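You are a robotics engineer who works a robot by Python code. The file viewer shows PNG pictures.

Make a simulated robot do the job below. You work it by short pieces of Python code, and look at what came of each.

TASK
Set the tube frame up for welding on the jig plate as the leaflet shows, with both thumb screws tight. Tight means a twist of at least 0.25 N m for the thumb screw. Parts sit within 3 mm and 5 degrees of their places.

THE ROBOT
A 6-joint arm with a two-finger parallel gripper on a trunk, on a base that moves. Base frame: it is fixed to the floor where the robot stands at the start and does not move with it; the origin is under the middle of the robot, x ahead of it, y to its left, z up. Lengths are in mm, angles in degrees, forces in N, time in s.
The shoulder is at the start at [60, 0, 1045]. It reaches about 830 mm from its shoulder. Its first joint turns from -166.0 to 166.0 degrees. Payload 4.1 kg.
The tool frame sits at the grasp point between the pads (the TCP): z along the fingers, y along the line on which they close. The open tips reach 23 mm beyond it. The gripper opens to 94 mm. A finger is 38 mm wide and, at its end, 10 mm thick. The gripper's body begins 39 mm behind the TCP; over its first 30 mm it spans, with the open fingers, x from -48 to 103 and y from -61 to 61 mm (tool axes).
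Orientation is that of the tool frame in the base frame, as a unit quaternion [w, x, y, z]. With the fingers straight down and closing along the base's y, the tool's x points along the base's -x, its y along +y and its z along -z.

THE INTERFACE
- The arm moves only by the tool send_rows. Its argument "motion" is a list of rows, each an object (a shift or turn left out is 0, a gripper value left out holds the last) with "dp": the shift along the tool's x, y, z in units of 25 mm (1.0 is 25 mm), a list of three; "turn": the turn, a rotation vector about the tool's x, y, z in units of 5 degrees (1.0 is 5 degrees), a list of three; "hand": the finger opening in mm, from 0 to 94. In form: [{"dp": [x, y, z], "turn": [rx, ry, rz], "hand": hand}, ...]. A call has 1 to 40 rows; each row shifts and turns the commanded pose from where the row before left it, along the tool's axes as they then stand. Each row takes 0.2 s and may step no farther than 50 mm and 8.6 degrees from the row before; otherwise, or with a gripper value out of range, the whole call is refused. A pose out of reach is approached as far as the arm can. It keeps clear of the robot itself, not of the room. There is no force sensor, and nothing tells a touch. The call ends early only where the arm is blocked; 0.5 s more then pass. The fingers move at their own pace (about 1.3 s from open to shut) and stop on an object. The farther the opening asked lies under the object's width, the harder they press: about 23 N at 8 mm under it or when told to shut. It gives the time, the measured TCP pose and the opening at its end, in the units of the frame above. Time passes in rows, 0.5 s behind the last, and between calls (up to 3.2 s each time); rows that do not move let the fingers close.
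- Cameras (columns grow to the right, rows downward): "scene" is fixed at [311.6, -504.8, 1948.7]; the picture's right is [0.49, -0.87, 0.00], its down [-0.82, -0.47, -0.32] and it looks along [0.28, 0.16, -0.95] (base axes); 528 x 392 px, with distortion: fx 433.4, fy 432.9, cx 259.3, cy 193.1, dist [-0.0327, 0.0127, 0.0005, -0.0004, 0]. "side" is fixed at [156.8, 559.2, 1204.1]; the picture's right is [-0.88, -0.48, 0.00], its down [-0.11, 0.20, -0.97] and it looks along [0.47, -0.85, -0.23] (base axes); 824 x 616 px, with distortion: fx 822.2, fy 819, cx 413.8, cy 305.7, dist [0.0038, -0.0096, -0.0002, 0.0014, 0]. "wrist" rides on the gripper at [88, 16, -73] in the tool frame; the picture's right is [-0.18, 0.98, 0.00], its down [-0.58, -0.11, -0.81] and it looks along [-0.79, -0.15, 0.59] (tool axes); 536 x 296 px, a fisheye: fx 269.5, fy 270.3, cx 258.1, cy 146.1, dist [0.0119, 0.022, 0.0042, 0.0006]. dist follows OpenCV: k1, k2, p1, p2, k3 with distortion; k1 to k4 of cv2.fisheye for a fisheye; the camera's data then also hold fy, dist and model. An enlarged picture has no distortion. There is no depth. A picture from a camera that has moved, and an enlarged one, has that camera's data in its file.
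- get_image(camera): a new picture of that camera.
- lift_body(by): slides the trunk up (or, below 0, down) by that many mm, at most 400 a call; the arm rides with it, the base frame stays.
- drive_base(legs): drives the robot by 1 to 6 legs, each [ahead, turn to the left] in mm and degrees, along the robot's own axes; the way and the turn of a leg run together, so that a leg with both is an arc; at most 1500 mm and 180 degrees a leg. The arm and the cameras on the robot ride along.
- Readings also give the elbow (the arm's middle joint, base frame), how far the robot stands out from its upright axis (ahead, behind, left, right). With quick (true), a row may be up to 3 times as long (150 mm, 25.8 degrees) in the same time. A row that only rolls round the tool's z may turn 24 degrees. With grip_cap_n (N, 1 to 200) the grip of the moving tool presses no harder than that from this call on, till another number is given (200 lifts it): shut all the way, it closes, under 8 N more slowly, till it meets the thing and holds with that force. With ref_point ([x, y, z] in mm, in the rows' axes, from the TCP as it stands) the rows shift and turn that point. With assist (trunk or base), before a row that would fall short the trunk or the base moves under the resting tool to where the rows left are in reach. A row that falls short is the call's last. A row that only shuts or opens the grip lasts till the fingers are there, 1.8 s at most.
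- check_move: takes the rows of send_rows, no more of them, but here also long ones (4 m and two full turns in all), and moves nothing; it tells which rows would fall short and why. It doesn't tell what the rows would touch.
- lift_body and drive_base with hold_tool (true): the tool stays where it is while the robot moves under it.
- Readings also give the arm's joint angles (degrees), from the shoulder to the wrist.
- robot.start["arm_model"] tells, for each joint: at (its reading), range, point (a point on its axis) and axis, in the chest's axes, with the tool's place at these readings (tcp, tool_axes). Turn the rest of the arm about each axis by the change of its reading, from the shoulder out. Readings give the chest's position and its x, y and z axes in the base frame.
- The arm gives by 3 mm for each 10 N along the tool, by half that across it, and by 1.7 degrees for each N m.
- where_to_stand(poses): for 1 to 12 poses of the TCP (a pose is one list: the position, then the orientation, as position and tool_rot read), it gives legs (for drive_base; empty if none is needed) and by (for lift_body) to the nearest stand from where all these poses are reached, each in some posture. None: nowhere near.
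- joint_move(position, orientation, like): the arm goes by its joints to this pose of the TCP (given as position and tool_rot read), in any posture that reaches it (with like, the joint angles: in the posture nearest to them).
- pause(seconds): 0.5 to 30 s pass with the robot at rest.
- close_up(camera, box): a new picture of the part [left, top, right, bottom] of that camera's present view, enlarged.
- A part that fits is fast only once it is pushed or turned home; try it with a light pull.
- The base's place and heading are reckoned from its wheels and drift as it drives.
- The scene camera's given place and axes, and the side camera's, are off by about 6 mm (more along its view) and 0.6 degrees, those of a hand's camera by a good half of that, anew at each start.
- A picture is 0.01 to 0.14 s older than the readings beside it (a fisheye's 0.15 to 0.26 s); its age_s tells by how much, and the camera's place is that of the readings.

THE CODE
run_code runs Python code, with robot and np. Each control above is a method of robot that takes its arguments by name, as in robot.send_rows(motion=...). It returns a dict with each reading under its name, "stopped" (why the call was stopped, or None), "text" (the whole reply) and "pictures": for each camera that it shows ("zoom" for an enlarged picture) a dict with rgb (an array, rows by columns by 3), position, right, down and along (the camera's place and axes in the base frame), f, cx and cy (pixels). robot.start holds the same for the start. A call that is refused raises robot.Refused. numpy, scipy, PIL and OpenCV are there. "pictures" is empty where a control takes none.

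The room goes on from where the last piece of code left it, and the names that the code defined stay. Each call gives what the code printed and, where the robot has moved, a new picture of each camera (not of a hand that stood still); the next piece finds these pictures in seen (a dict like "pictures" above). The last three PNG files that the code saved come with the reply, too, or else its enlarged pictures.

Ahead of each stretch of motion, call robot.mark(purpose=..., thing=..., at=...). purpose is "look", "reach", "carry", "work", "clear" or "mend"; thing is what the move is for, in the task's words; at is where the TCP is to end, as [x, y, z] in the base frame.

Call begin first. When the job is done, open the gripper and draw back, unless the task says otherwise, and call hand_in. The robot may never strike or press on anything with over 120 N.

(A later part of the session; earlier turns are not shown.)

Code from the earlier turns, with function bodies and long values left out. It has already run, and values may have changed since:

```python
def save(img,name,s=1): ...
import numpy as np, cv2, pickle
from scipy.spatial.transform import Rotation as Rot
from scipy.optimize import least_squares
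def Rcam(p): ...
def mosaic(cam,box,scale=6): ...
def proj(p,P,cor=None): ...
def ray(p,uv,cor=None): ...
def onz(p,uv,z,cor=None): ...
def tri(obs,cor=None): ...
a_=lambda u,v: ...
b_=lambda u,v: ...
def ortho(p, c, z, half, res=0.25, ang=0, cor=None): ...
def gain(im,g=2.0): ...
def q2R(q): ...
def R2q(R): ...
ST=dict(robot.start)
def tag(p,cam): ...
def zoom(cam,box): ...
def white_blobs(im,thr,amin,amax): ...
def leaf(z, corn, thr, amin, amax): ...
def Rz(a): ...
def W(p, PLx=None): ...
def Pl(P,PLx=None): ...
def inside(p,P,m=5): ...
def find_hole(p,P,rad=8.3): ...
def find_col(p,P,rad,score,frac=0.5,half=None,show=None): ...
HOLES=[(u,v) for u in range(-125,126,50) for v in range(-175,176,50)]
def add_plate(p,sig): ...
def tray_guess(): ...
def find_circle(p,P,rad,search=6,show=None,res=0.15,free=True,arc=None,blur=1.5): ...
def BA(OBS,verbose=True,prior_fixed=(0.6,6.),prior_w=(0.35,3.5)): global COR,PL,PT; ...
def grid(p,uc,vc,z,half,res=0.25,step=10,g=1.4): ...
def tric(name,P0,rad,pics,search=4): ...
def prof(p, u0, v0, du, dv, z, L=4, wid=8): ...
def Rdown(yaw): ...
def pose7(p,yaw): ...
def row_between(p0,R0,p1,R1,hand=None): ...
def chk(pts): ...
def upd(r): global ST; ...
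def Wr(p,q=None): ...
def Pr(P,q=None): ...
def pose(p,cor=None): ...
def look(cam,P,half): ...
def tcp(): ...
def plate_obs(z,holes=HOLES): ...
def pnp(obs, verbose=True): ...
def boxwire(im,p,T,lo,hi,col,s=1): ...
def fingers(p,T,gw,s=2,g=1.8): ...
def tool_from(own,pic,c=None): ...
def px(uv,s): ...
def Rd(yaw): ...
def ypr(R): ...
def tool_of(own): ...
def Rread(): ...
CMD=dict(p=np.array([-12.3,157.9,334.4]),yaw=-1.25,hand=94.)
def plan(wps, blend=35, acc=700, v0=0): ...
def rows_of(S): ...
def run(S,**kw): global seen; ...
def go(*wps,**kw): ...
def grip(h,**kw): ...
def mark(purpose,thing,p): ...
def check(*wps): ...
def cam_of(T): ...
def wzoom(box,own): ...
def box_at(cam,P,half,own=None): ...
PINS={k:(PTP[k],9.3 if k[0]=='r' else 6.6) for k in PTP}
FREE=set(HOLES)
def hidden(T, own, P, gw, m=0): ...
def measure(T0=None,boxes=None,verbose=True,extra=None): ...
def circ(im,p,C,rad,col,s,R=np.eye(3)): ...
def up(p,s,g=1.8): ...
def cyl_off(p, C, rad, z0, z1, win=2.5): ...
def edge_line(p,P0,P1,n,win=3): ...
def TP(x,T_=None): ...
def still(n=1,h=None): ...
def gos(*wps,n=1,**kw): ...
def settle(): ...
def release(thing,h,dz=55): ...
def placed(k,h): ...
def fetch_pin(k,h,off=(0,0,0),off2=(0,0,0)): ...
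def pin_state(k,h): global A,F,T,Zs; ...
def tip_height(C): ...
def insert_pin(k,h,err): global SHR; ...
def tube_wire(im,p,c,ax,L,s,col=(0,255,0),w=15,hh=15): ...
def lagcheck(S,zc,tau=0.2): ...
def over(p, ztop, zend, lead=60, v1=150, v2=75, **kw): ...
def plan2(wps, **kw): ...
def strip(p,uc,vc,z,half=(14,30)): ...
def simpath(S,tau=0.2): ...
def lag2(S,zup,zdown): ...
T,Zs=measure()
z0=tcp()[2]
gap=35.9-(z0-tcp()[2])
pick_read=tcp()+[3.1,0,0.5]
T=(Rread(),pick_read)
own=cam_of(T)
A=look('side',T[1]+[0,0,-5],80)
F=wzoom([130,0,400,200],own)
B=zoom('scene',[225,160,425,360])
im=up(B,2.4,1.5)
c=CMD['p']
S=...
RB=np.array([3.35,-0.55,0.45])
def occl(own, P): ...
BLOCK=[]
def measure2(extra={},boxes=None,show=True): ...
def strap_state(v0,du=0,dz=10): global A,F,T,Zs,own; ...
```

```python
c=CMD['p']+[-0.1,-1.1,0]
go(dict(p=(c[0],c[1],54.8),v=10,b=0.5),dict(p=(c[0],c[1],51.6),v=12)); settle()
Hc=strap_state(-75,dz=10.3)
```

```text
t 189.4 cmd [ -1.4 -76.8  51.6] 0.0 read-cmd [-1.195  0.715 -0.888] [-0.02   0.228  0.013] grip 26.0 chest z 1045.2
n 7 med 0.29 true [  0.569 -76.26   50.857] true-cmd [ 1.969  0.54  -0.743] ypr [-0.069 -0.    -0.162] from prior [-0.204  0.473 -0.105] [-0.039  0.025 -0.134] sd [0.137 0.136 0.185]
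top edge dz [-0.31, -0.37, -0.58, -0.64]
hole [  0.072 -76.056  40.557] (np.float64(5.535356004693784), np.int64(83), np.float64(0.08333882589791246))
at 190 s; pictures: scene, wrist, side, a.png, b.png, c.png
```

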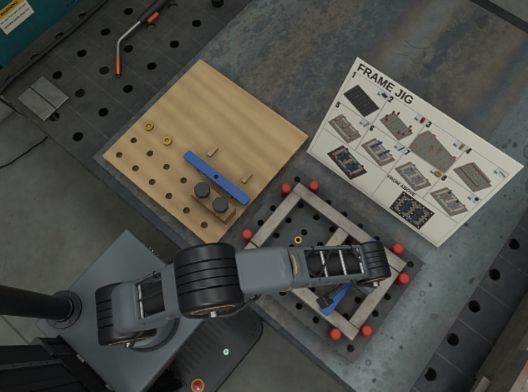

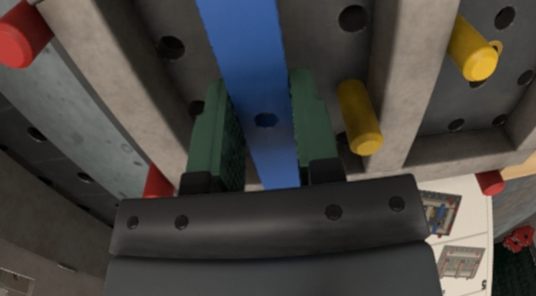

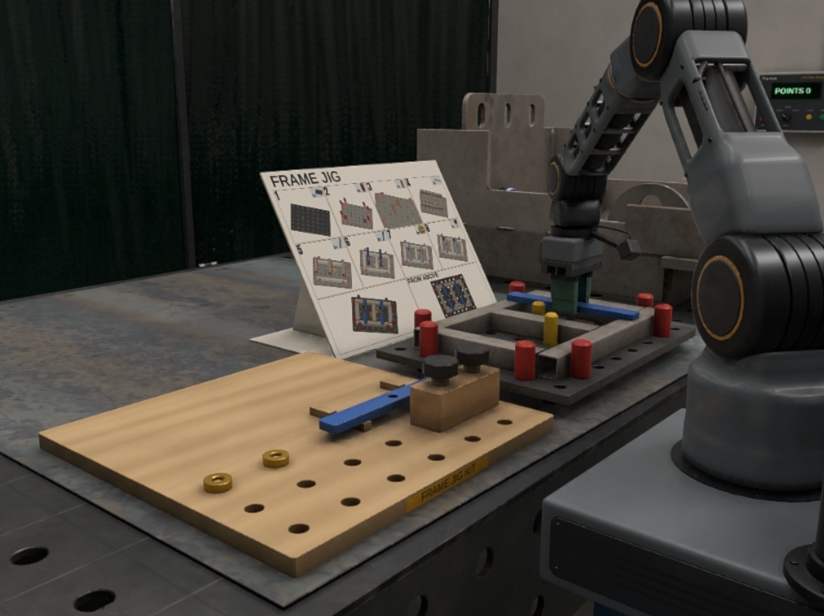

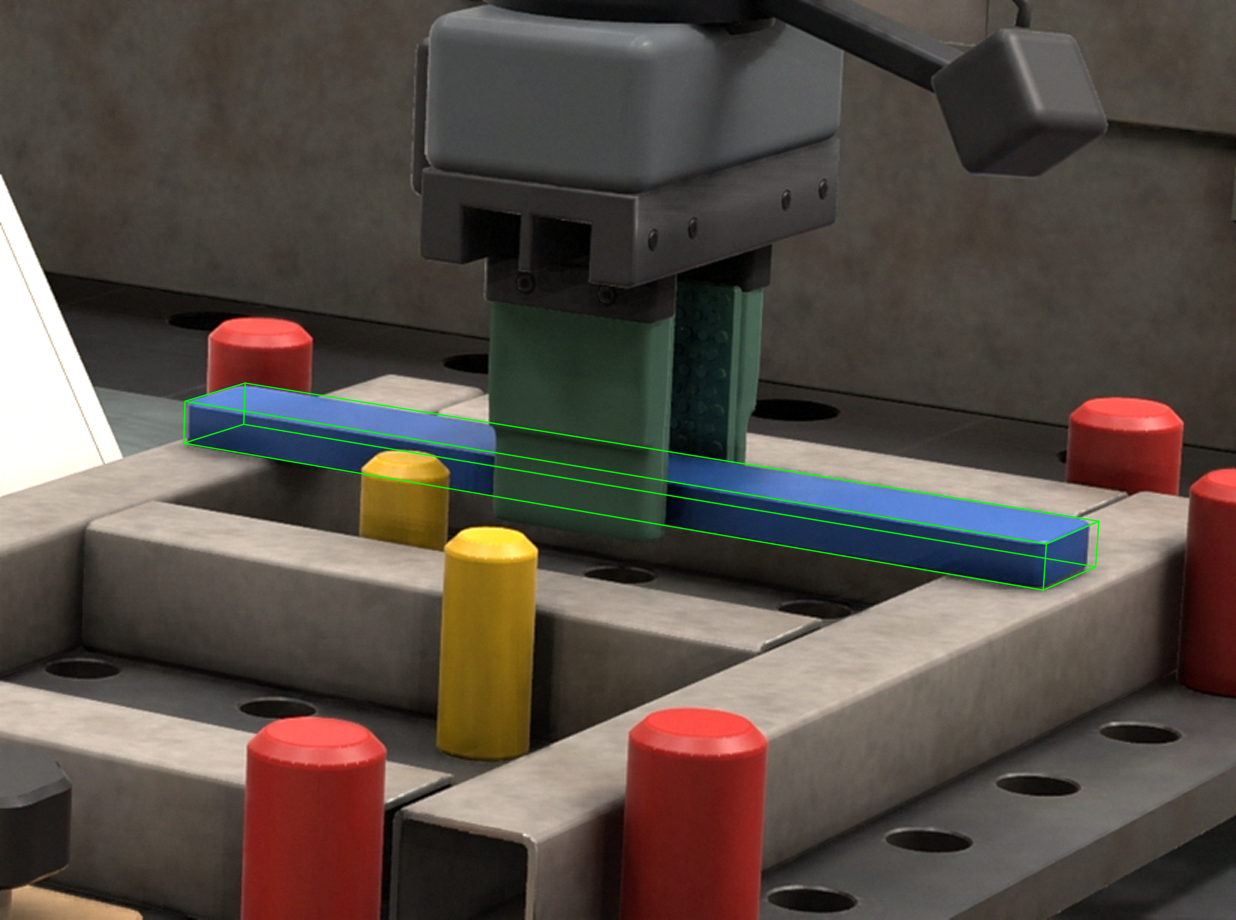

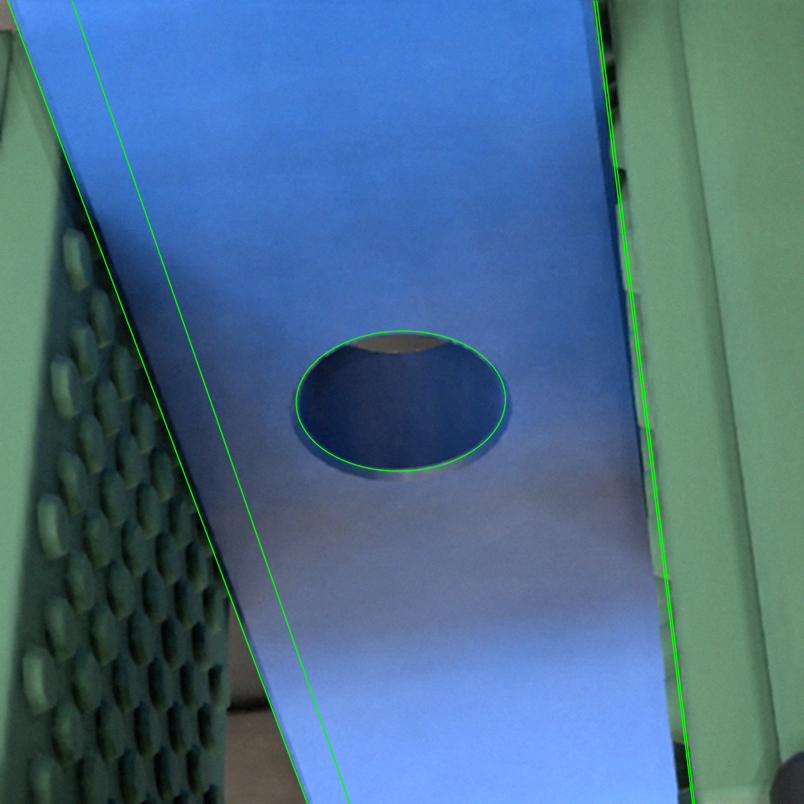

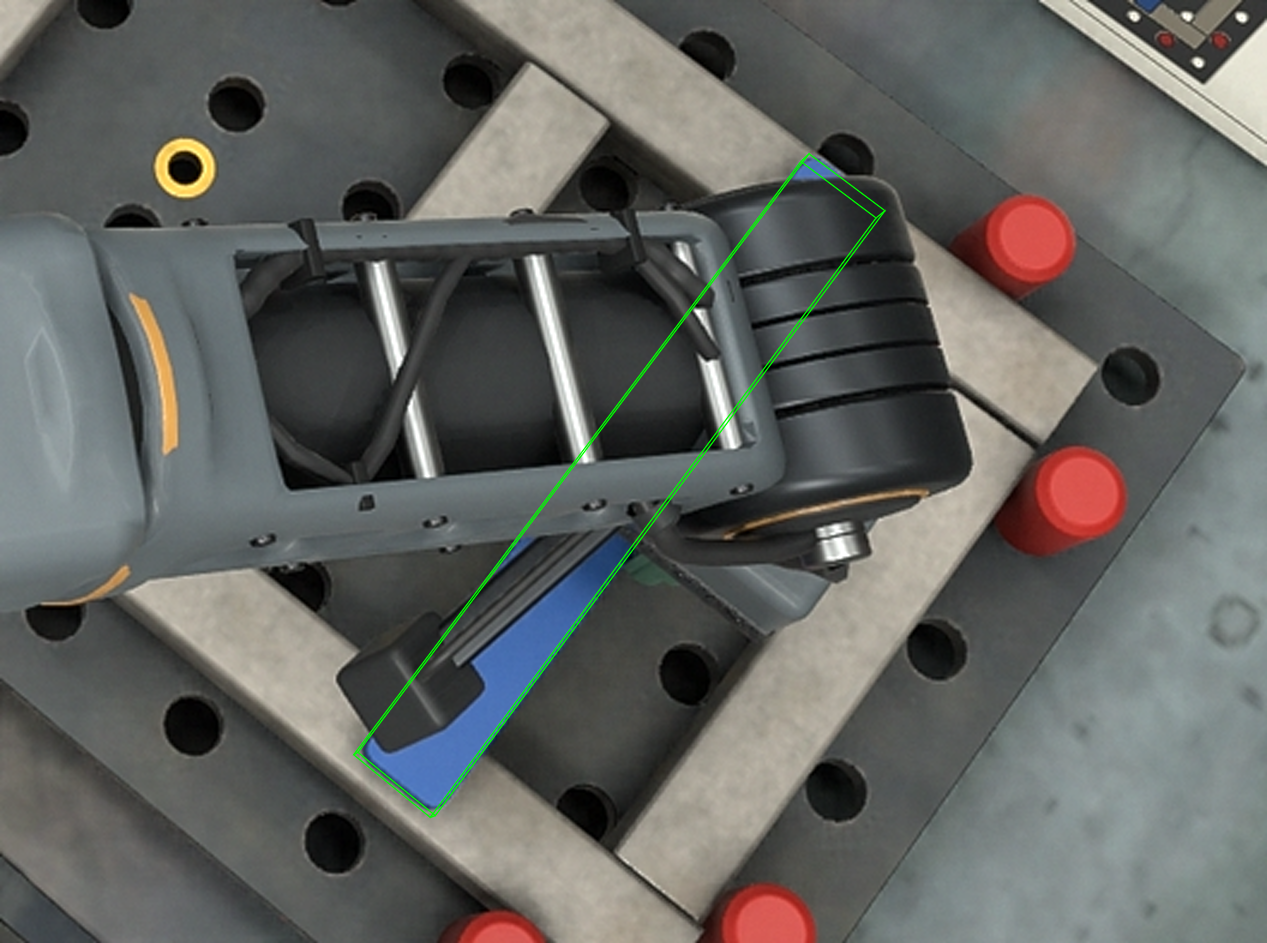

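```python
release('blue clamp strap',39)
c=CMD['p']
print(check(((c[0],c[1],112),0),((-5,376,112),-90),((-5,376,21),-90)))
mark('reach','blue clamp strap',(-4,378,20))
S=plan2([dict(p=(c[0],c[1],112),v=120),dict(p=(-5,377,112),yaw=-90,hand=42),dict(p=(-5,377,38),v=75)],blend=22)
lag2(S,71,82); run(S); settle()
T=(Rread(),tcp()+RB); own=cam_of(T); print(T[1])
A=look('side',T[1]+[0,-20,0],80); F=wzoom([130,0,400,200],own)
im=fingers(A,T,42,1.4); boxwire(im,A,T,(-48,-20,-69),(-26,20,-39),(0,255,255),1.4); boxwire(im,A,T,(-26,-47,-60),(26,47,-39),(0,255,255),1.4); save(im,'a.png')
im=fingers(F,T,42,2); tube_wire(im,F,(-4,342,1),90,214,2,w=13,hh=5); circ(im,F,(-4,342,6),5.7,(0,255,0),2); save(im,'b.png')
B=look('scene',(0,-75,40),44); f=find_circle(B,np.array([0,-75,39.8]),5.7,3); print('strap 1 hole',onz(B,f[0],39.8),f[1:]); save(grid(B,0,-75,40,(30,40),0.08,5),'c.png')
```

```text
t 190.6 cmd [ -1.4 -76.8  51.6] 0.0 read-cmd [-1.347  0.992 -2.088] [-0.01   0.114  0.013] grip 38.9 chest z 1045.3
every row is in reach
rows 21 drift on the way up [-0.     0.018 -0.004] on the way down [ 0.021 -2.593  0.047]
t 195.3 cmd [ -5. 377.  38.] -90.0 read-cmd [-1.98   1.049 -1.688] [  0.088  -0.073 -89.914] grip 42.0 chest z 1045.2
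[ -3.746 377.579  36.762]
strap 1 hole [  0.547 -76.059  39.8  ] (np.float64(5.892360474903103), np.int64(90), np.float64(0.0877691203914115))
at 196 s; pictures: scene, wrist, side, a.png, b.png, c.png
```

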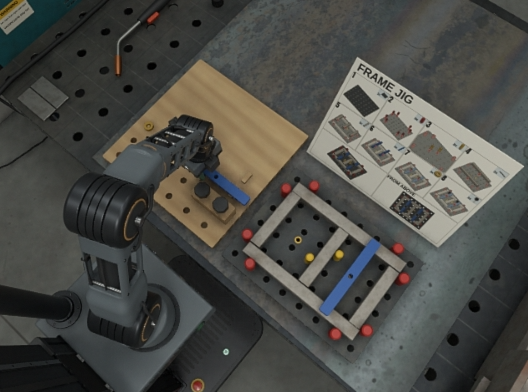

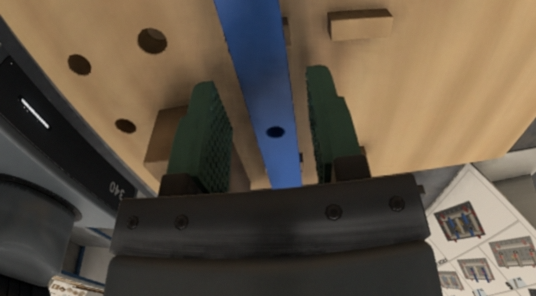

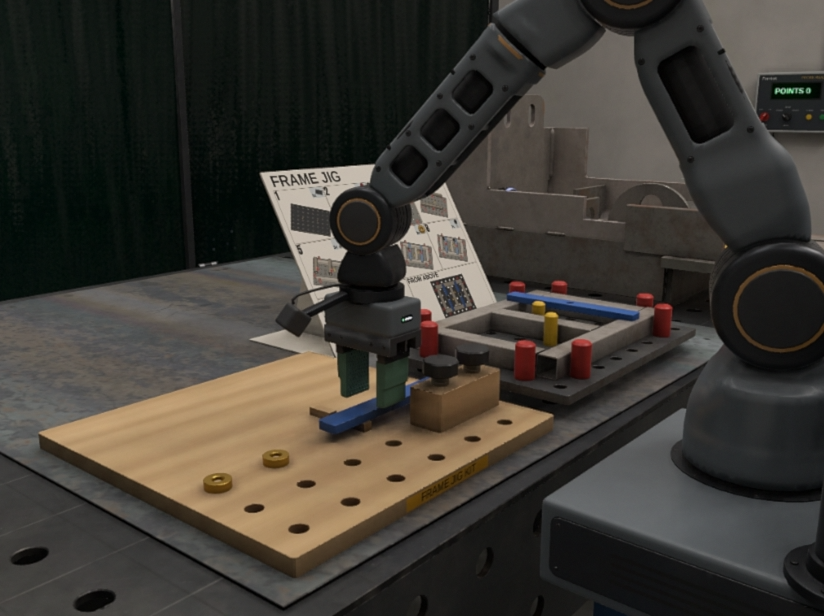

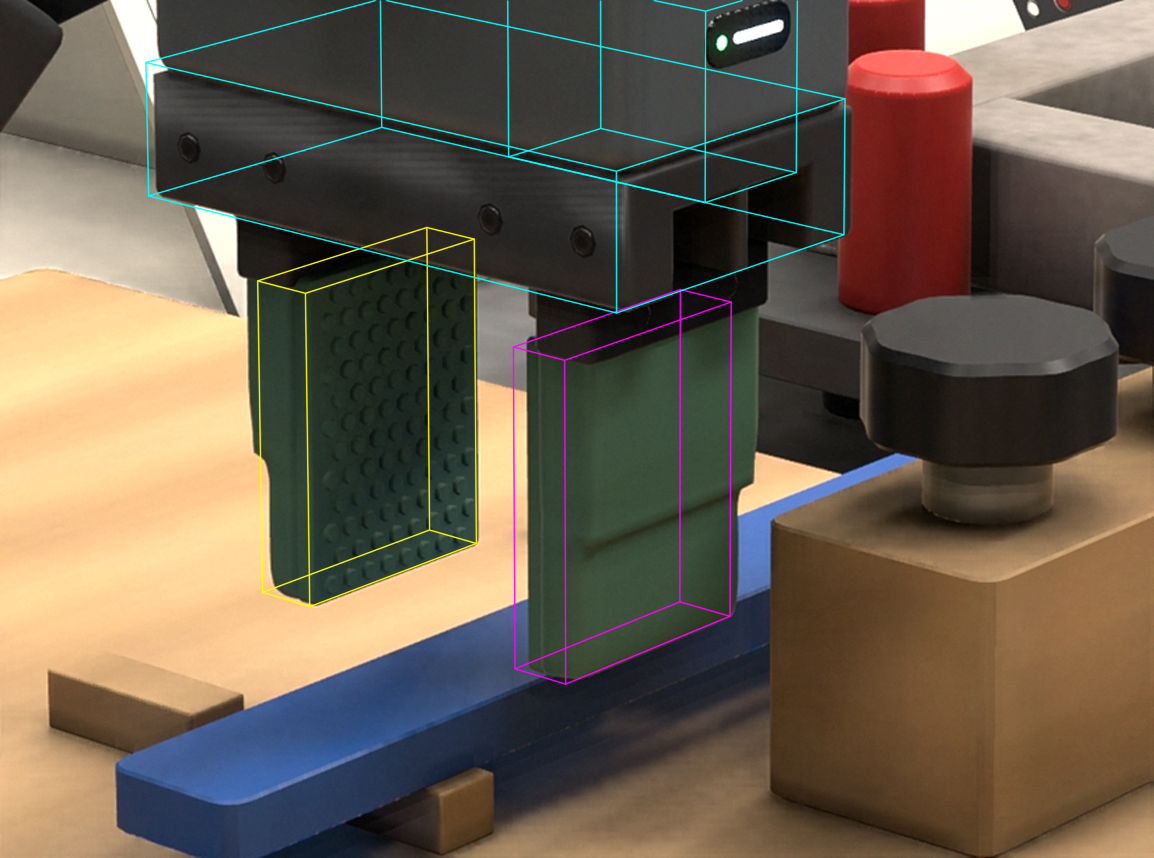

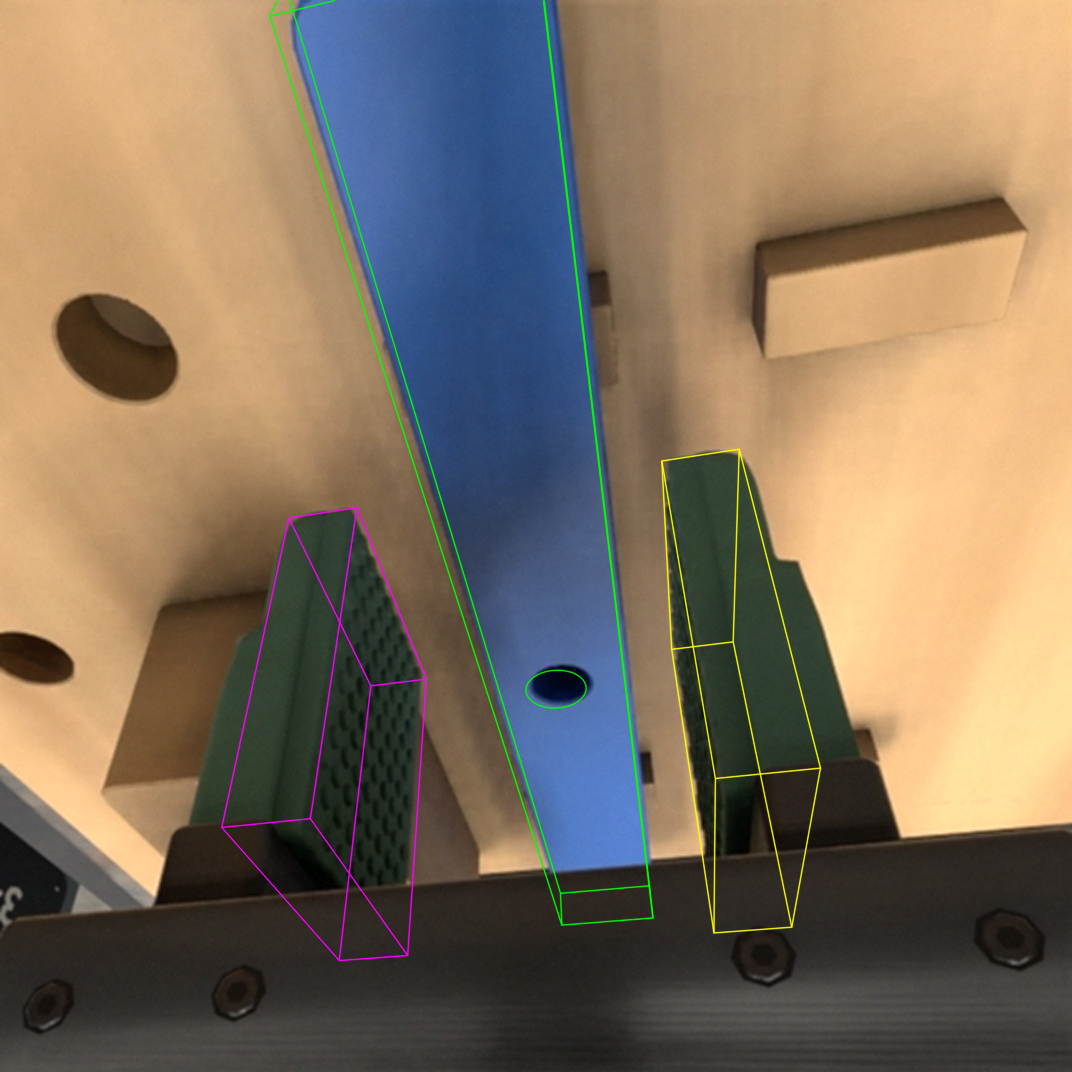

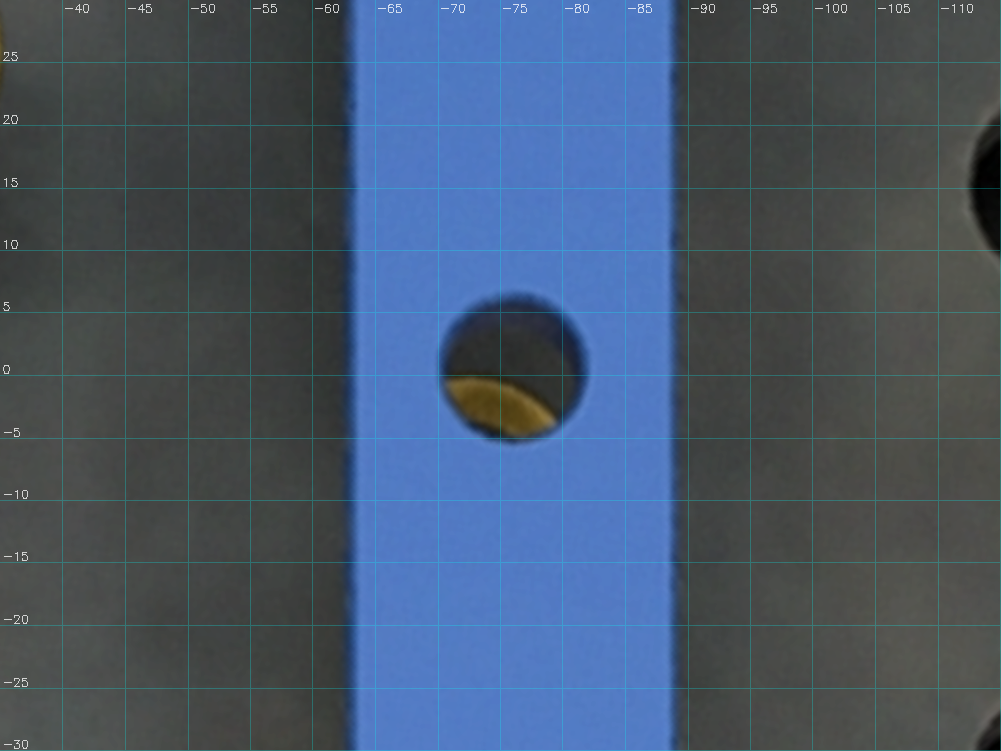

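```python
BLOCK=[(np.array([-108,-90,29]),np.array([108,-62,41]))]
go(dict(p=(-4.4,376.5,21.6),v=50))
grip(15); pick_read=tcp()+RB; print('pick at',pick_read)
mark('carry','blue clamp strap',(-35,75,54))
c=CMD['p']
S=plan2([dict(p=(c[0],c[1],36),v=50,b=5),dict(p=(c[0],c[1],126),v=120),dict(p=(-36,74.3,126),yaw=0,v=180),dict(p=(-36,74.3,64),v=70)],blend=20,acc=350)
lag2(S,88,75); run(S); settle()
du=pick_read[1]-342; dz=pick_read[2]-6; print(du,dz)
Hc=strap_state(75,du,dz)
```

```text
t 196.5 cmd [ -4.4 376.5  21.6] -90.0 read-cmd [-1.623  1.315 -2.488] [  0.015  -0.161 -89.914] grip 42.0 chest z 1045.2
t 197.5 cmd [ -4.4 376.5  21.6] -90.0 read-cmd [-1.606  1.217 -2.488] [  0.015  -0.161 -89.914] grip 25.9 chest z 1045.2
pick at [ -2.656 377.167  19.562]
rows 27 drift on the way up [-0.048 -0.458  0.177] on the way down [ 0.038  0.361 -0.005]
t 203.3 cmd [-36.   74.3  64. ] 0.0 read-cmd [-1.688  0.786 -3.588] [0.094 0.239 0.013] grip 25.9 chest z 1045.2
35.166511965437735 13.562180401986279
n 4 med 0.3 true [-34.302  74.962  61.828] true-cmd [ 1.698  0.662 -2.172] ypr [-0.027  0.103 -0.057] from prior [0.304 0.068 0.566] [-0.101  0.005 -0.029] sd [0.126 0.307 0.178]
top edge dz [-0.85, -0.94, -1.3, -1.39]
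hole [-2.816 75.346 48.266] (np.float64(5.390863956171004), np.int64(90), np.float64(0.08140120772534908))
at 204 s; pictures: scene, wrist, side, a.png, b.png, c.png
```

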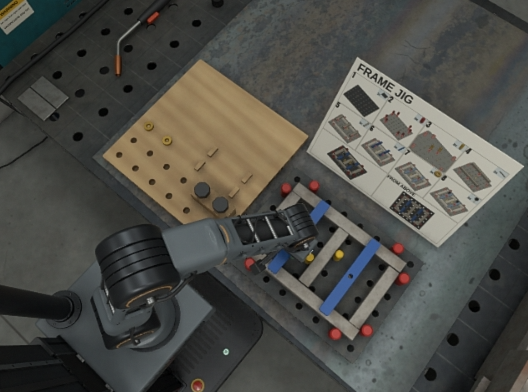

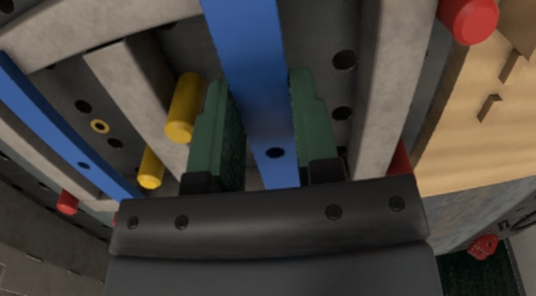

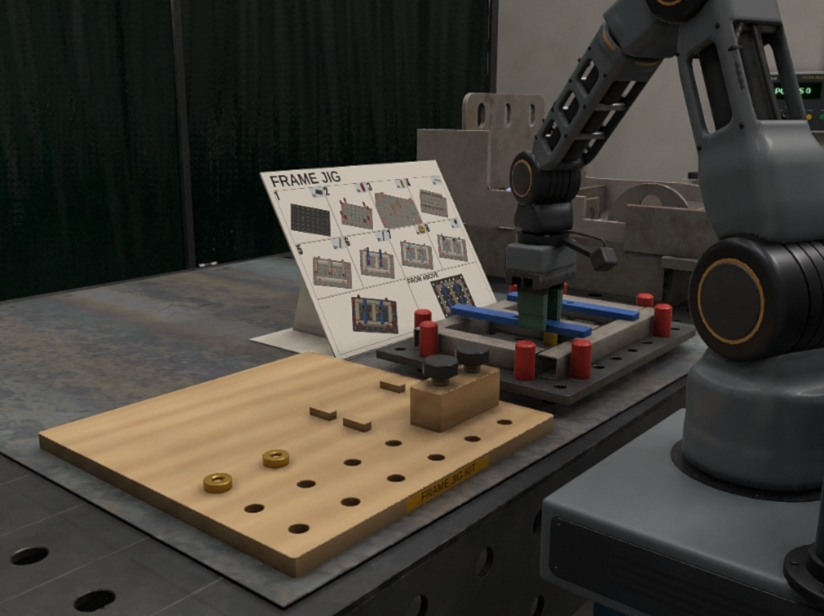

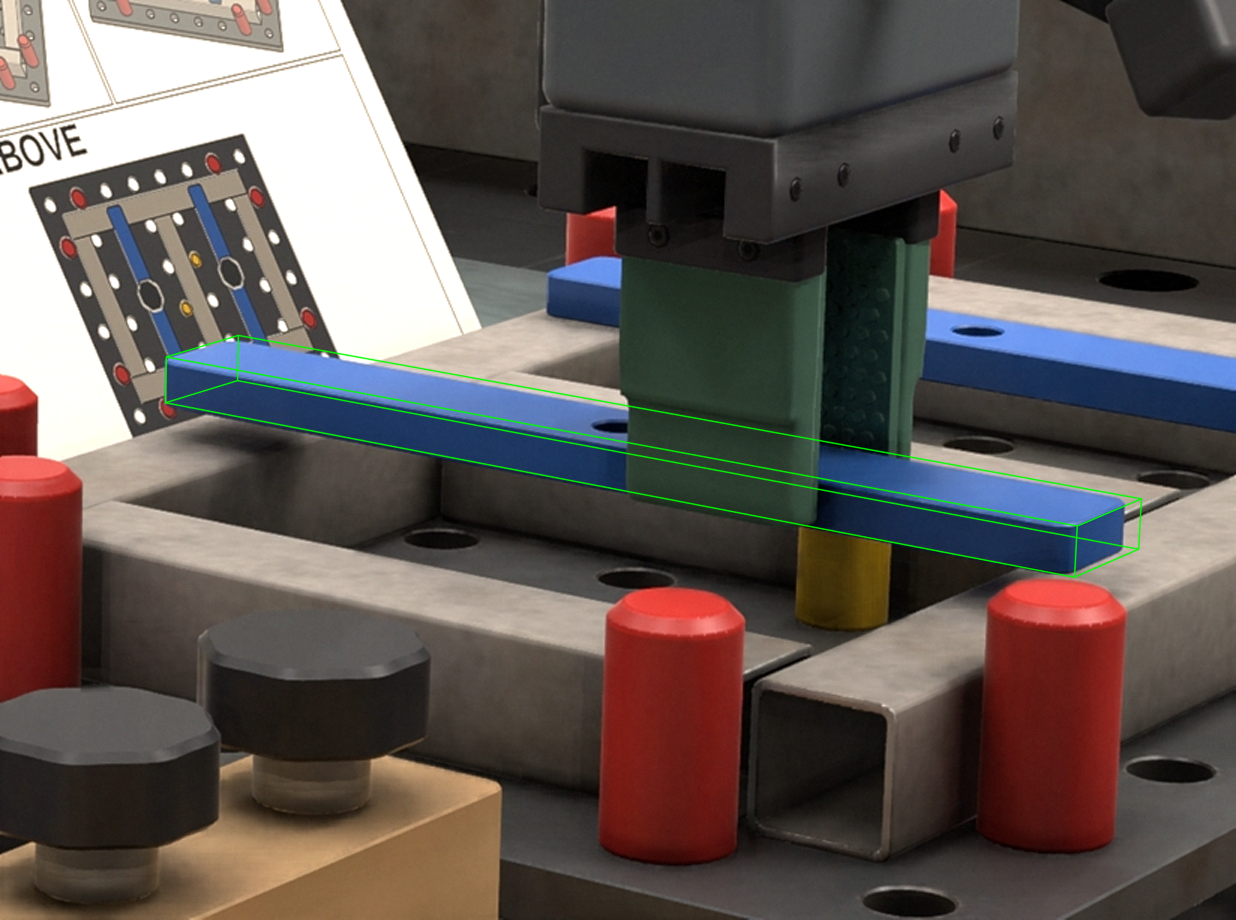

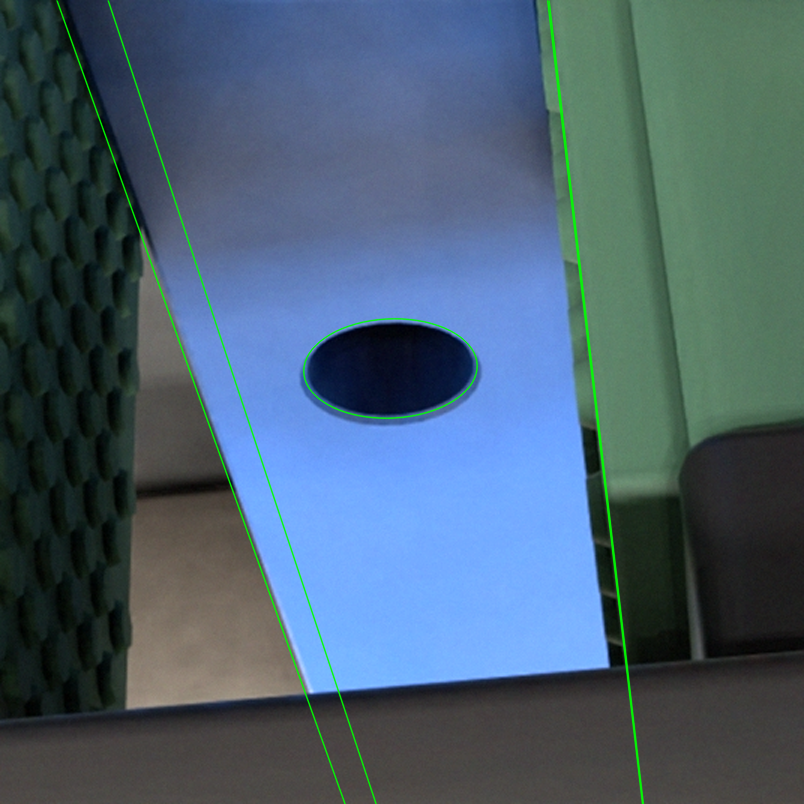

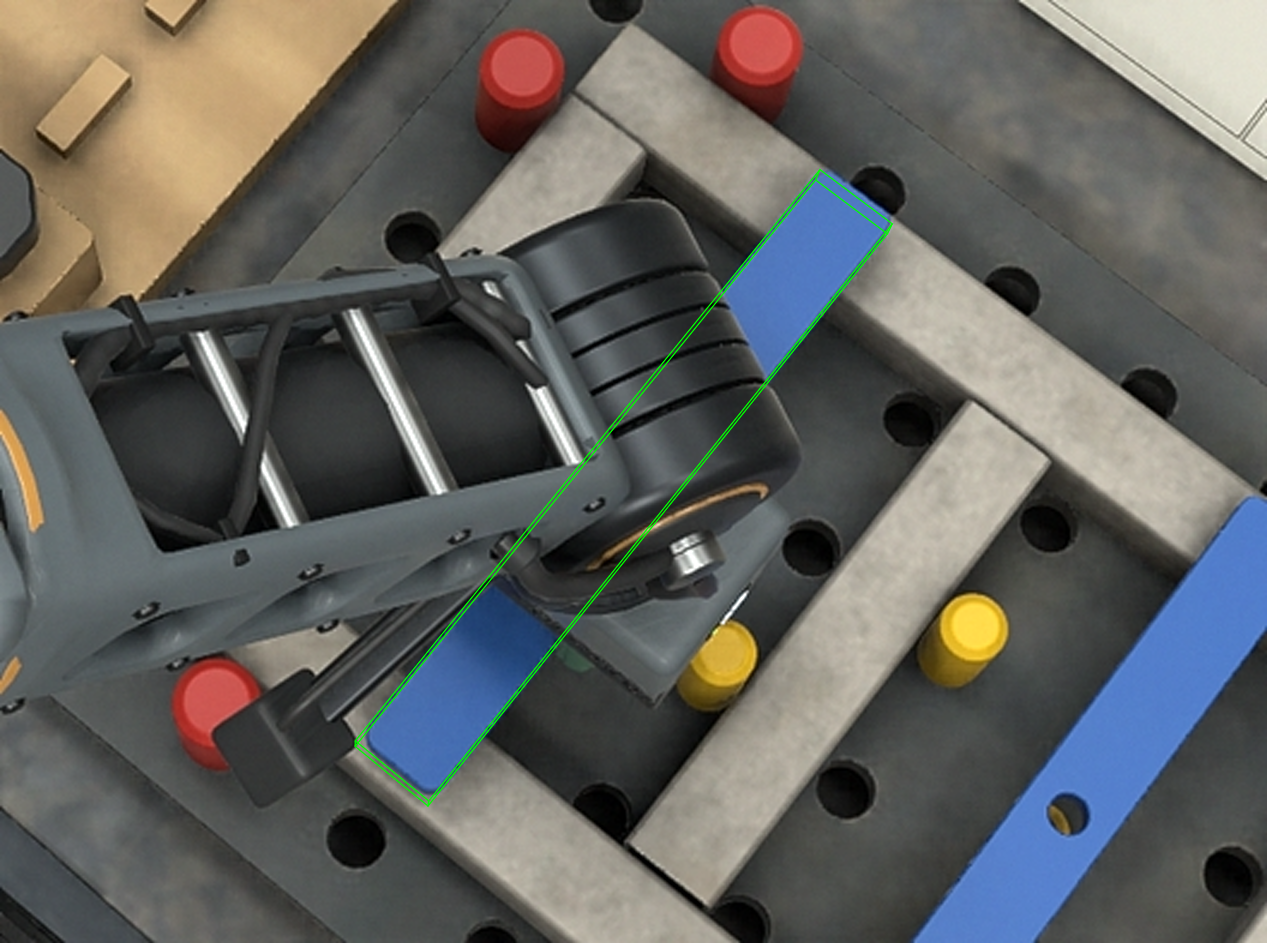

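```python
def strap_scene(v0,zt):
    B1=look('scene',(90,v0,zt),44); B2=look('scene',(-90,v0,zt),44)
    e1=prof(B1,106.5,v0,1,0,zt-0.2,3,6); e2=prof(B2,-106.5,v0,1,0,zt-0.5,3,6)
    s=[prof(B1,90,v0+13,0,1,zt-0.3,3,6),prof(B1,90,v0-13,0,1,zt-0.3,3,6),prof(B2,-90,v0+13,0,1,zt-0.3,3,6),prof(B2,-90,v0-13,0,1,zt-0.3,3,6)]
    print('ends',e1,e2,'sides',s); return np.array([e1-106.9,(s[0]+s[2])/2-13-v0])
print(strap_scene(-75,40))
e=strap_scene(75,47.15); print(e)
if np.abs(e).max()>2: raise RuntimeError('check')
c=CMD['p']-[e[0],e[1],0]
go(dict(p=(c[0],c[1],62),v=12,b=0.5),dict(p=(c[0],c[1],57.3),v=14)); settle()
print(strap_scene(75,40))
A=look('side',(0,75,40),90); print([edge_line(A,np.array([u-8,88,39.7]),np.array([u+8,88,39.7]),(0,0,1),2.5) for u in (-80,50,80)])
```

```text
ends 108.65 -107.6 sides [-63.3, -88.35, -63.4, -88.5]
[ 1.75 -1.35]
ends 106.25 -107.1 sides [87.65, 62.75, 87.7, 62.65]
[-0.65  -0.325]
t 204.7 cmd [-35.35   74.625  57.3  ] 0.0 read-cmd [-2.515  1.445 -0.388] [0.094 0.239 0.013] grip 25.9 chest z 1045.2
ends 108.75 -108.0 sides [88.05, 63.0, 88.05, 62.9]
[1.85 0.05]
[1.91, 1.49, 1.4]
at 205 s; pictures: scene, wrist, side, 434_zoom.png, 435_zoom.png, 436_zoom.png
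```

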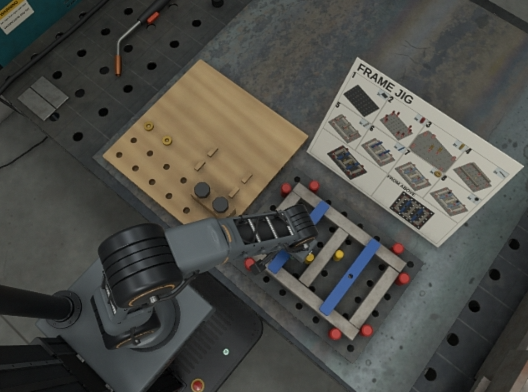

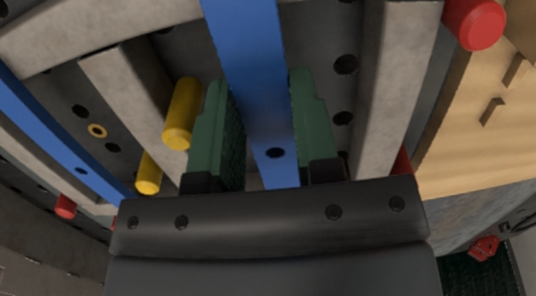

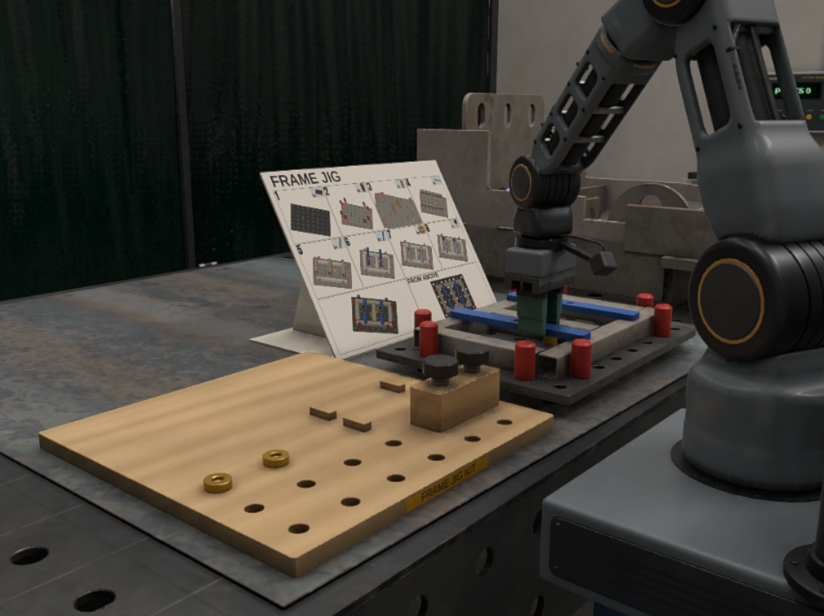

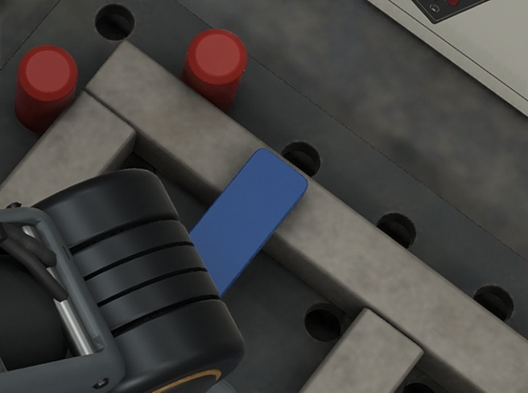

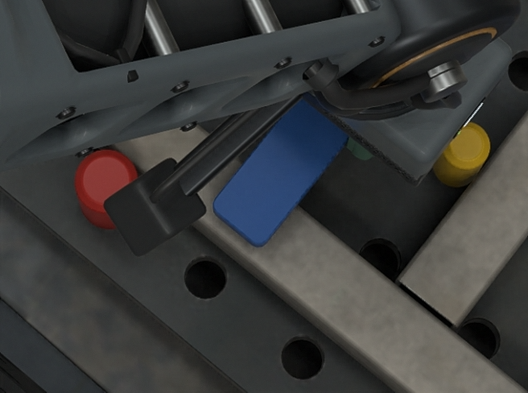

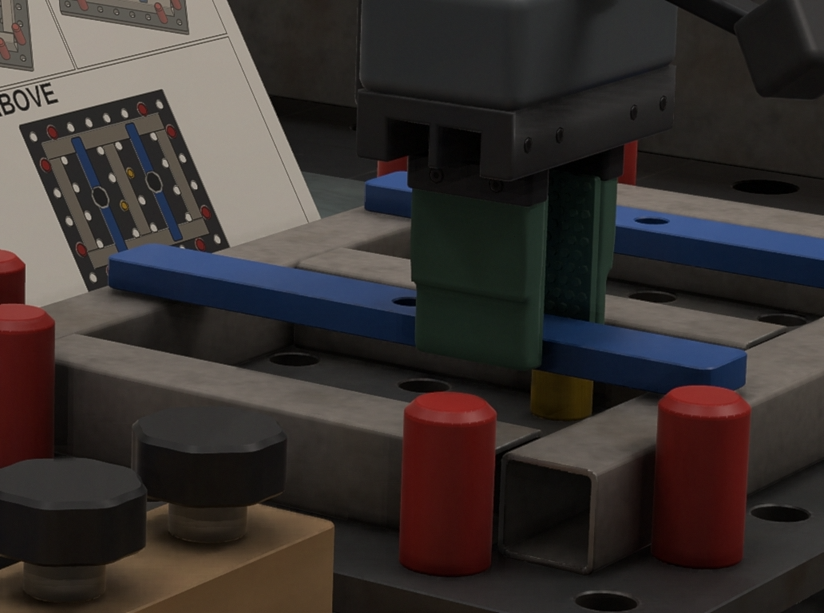

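```python
c=CMD['p']
run([[c[0],c[1]-0.2,56,0,15],[c[0],c[1]-0.2,54.9,0,15]])
release('blue clamp strap',39)
BLOCK.append((np.array([-108,61,29]),np.array([108,89,41])))
c=CMD['p']
mark('reach','brass washer',(-6,520,11))
S=plan2([dict(p=(c[0],c[1],114),v=120),dict(p=(-7.2,519,108),hand=44),dict(p=(-7.2,519,26),v=85)],blend=22)
lag2(S,72,40); run(S); settle()
B=look('scene',(0,75,40),44); f=find_circle(B,np.array([0,75,39.8]),5.7,3); print('strap 2 hole',onz(B,f[0],39.8),f[1:])
T=(Rread(),tcp()+RB); own=cam_of(T); print(T[1])
A=look('side',T[1]+[0,0,-20],80); F=wzoom([190,10,340,160],own)
im=fingers(A,T,44,1.4); circ(im,A,(-5.9,519.8,-5),13,(0,255,0),1.4); save(im,'a.png')
im=fingers(F,T,44,2); circ(im,F,(-5.9,519.8,-5),12.6,(0,255,0),2); circ(im,F,(-5.9,519.8,-5),6,(0,255,0),2); circ(im,F,(-5.9,519.8,-7),4.3,(0,255,0),2); save(im,'b.png')
f=find_circle(F,np.array([-5.9,519.8,-5]),12.6,3); print('washer seen at',onz(F,f[0],-5),f[1:])
```

```text
t 205.9 cmd [-35.35   74.425  54.9  ] 0.0 read-cmd [-2.739  1.198 -0.288] [ 0.124 -0.104  0.013] grip 25.9 chest z 1045.3
t 206.7 cmd [-35.35   74.425  54.9  ] 0.0 read-cmd [-2.605  1.019 -0.688] [ 0.124 -0.104  0.013] grip 38.6 chest z 1045.2
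rows 18 drift on the way up [0.002 0.03  0.   ] on the way down [-0.016 -0.246  0.   ]
t 210.7 cmd [ -7.2 519.   26. ] 0.0 read-cmd [-2.462  1.231 -0.188] [-0.134  0.218 -0.102] grip 43.6 chest z 1045.2
strap 2 hole [-0.245 75.221 39.8  ] (np.float64(5.847063861268667), np.int64(90), np.float64(0.09463804525786891))
[ -6.509 519.645  26.662]
washer seen at [ -4.393 520.158  -5.   ] (np.float64(12.67769251013644), np.int64(77), np.float64(0.11458716946673113))
at 211 s; pictures: scene, wrist, side, a.png, b.png
```

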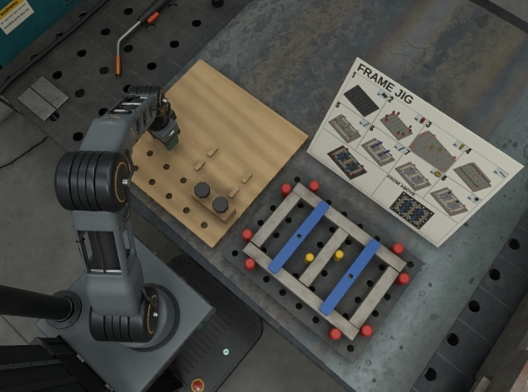

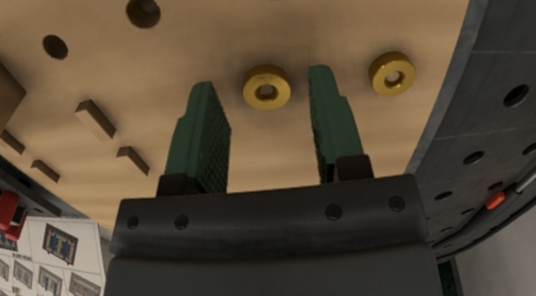

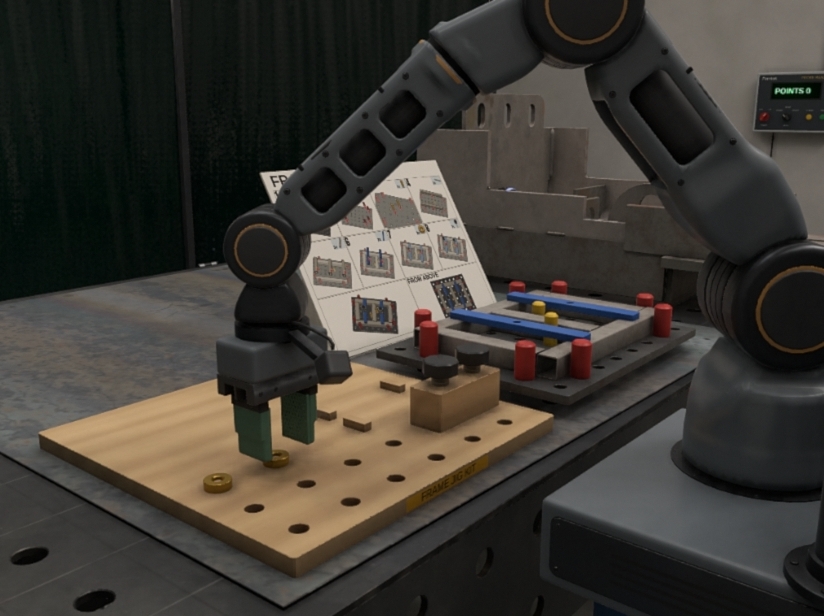

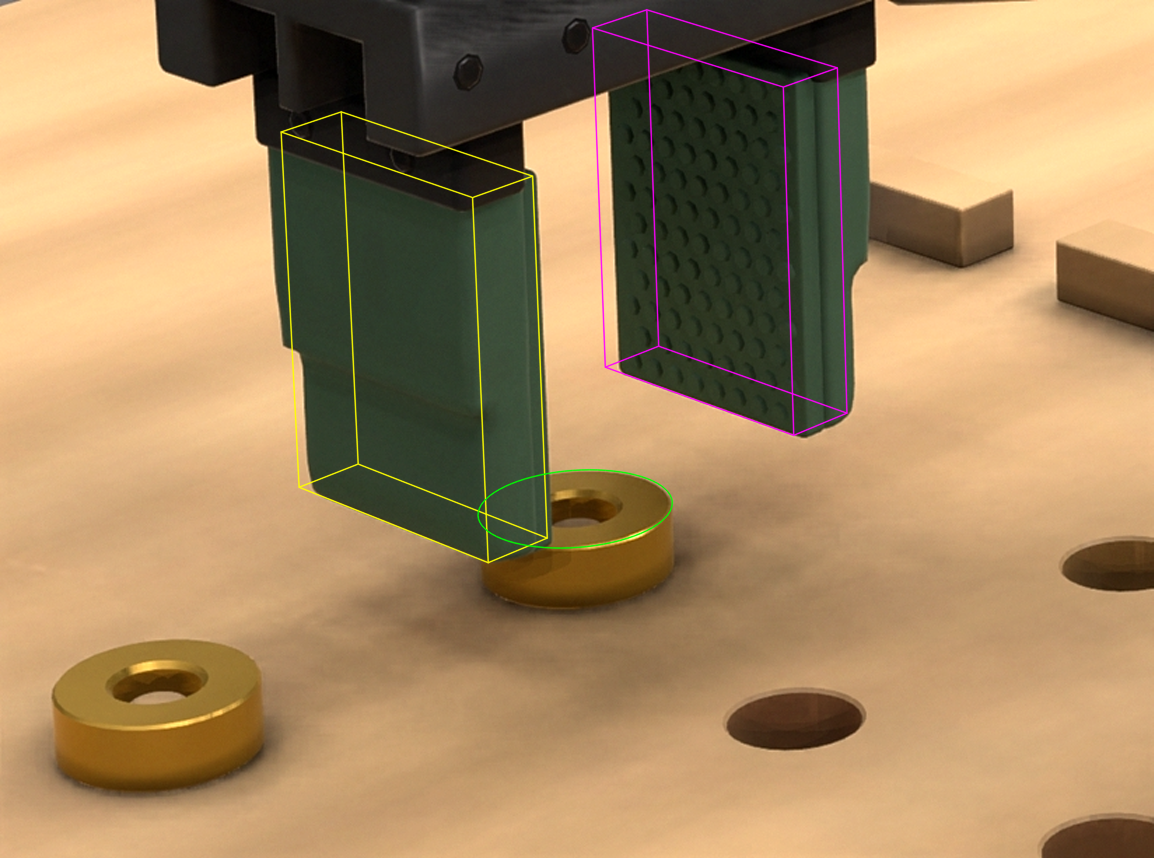

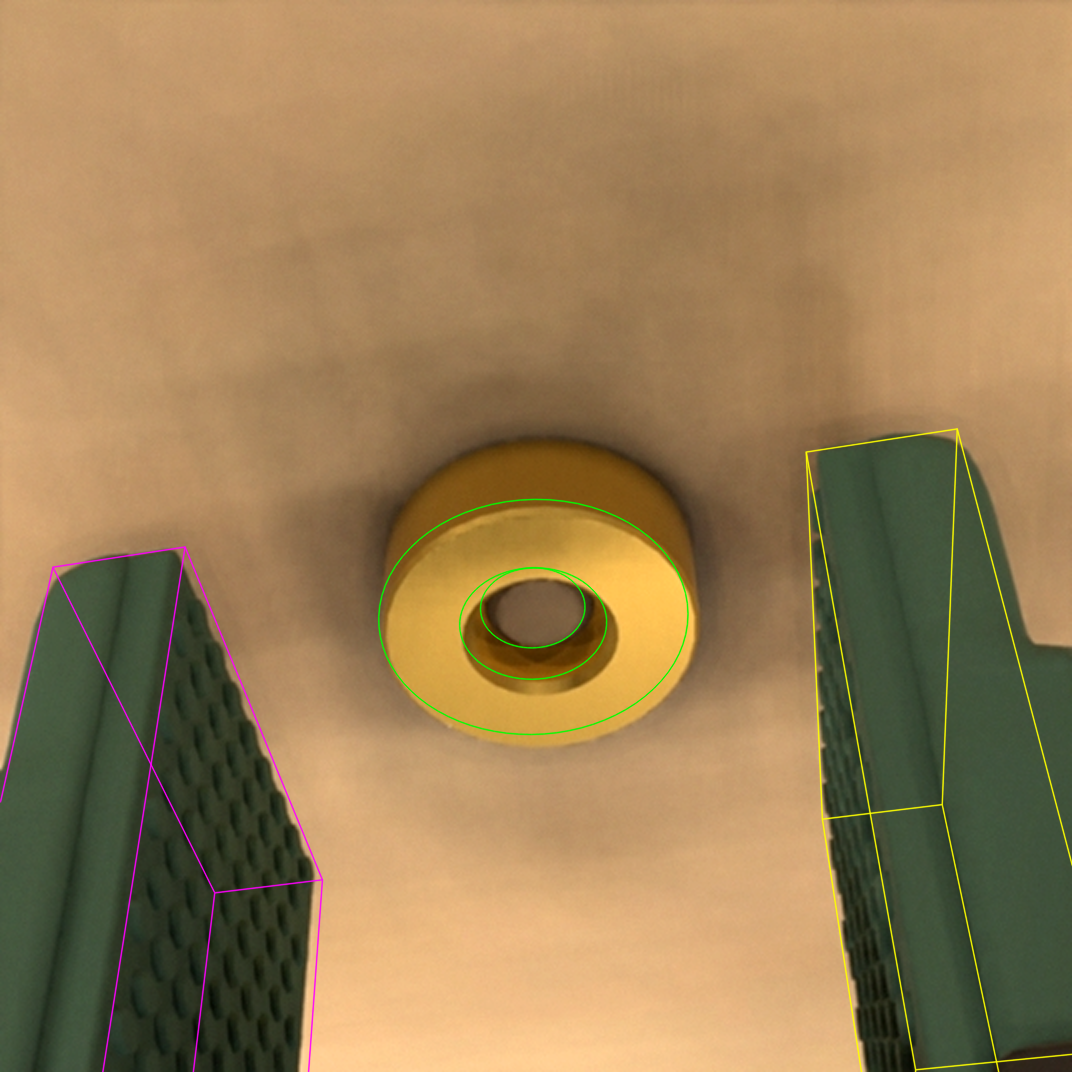

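```python
def washer_state(v0):
    global T,Zs,own,F,A
    T,Zs=measure2(); own=Zs[0]['own']
    P=T[1]+[0,0,-16.8]; F=wzoom(box_at('wrist',P,50,own),own); A=look('side',P,69)
    # bottom edge in the side view gives the height
    t=pose(A)[1]; d=t-P; d[2]=0; d/=np.linalg.norm(d); n=np.array([-d[1],d[0],0]); Q=P+d*12.7-[0,0,9]
    dz=edge_line(A,Q-n*2,Q+n*2,(0,0,1),2.5); print('bottom edge dz',dz)
    f=find_circle(dict(F,rgb=gain(F['rgb'],1.5)),P,6.4,3,blur=1.5); f2=find_circle(F,P,12.6,3,blur=1.5)
    print('hole',onz(F,f[0],P[2]),f[1:],'rim',onz(F,f2[0],P[2]),f2[1:])
    Hc=onz(F,f2[0],P[2]+dz); print('washer',Hc,'side silhouette',cyl_off(A,Hc,13,Hc[2]-8.3,Hc[2]-6.8))
    ims=[]
    for p,s in ((A,1.2),(F,613*1.2/536)):
        im=up(p,s,2)
        for z_,rr in ((0,12.6),(0,6.4),(-9,12.8)): circ(im,p,Hc+[0,0,z_],rr,(0,255,0),s)
        ims.append(im[:735])
    save(np.hstack([ims[0][:,200:800],ims[1]]),'a.png')
    return Hc
go(dict(p=(-5.6,519.4,20),v=30,b=2),dict(p=(-5.6,519.4,11.3),v=30))
grip(16)
mark('carry','brass washer',(0,-75,66))
c=CMD['p']
S=plan2([dict(p=(c[0],c[1],120),v=170),dict(p=(-1,-76,120),v=230),dict(p=(-1,-76,72),v=75)],blend=24)
lag2(S,80,80); run(S); settle()
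Hc=washer_state(-75)
```

```text
t 212.3 cmd [ -5.6 519.4  11.3] 0.0 read-cmd [-3.847  0.768 -0.788] [-0.01   0.114 -0.102] grip 43.6 chest z 1045.2
t 213.0 cmd [ -5.6 519.4  11.3] 0.0 read-cmd [-3.865  0.866 -0.988] [-0.124  0.104 -0.102] grip 25.1 chest z 1045.2
rows 21 drift on the way up [ 0.02  -2.587  0.   ] on the way down [-0.008  1.075  0.   ]
t 217.7 cmd [ -1. -76.  72.] 0.0 read-cmd [-2.883  0.292  0.112] [-0.124  0.104 -0.102] grip 25.1 chest z 1045.2
n 7 med 0.57 true [  0.32  -76.535  71.471] true-cmd [ 1.32  -0.535 -0.529] ypr [-0.117 -0.069 -0.246] from prior [ 0.818 -0.081 -0.691] [-0.086 -0.043 -0.105] sd [0.083 0.147 0.105]
bottom edge dz -1.48
hole [  0.711 -76.48   54.671] (np.float64(6.3421340945952185), np.int64(83), np.float64(0.12306984420090092)) rim [  0.259 -76.365  54.671] (np.float64(12.915553973684654), np.int64(83), np.float64(0.1802781259880071))
washer [  1.791 -76.598  53.191] side silhouette (np.float64(0.6649999999999796), np.float64(14.51499999999999), array([0.883, 0.47 ]))
at 218 s; pictures: scene, wrist, side, a.png
```

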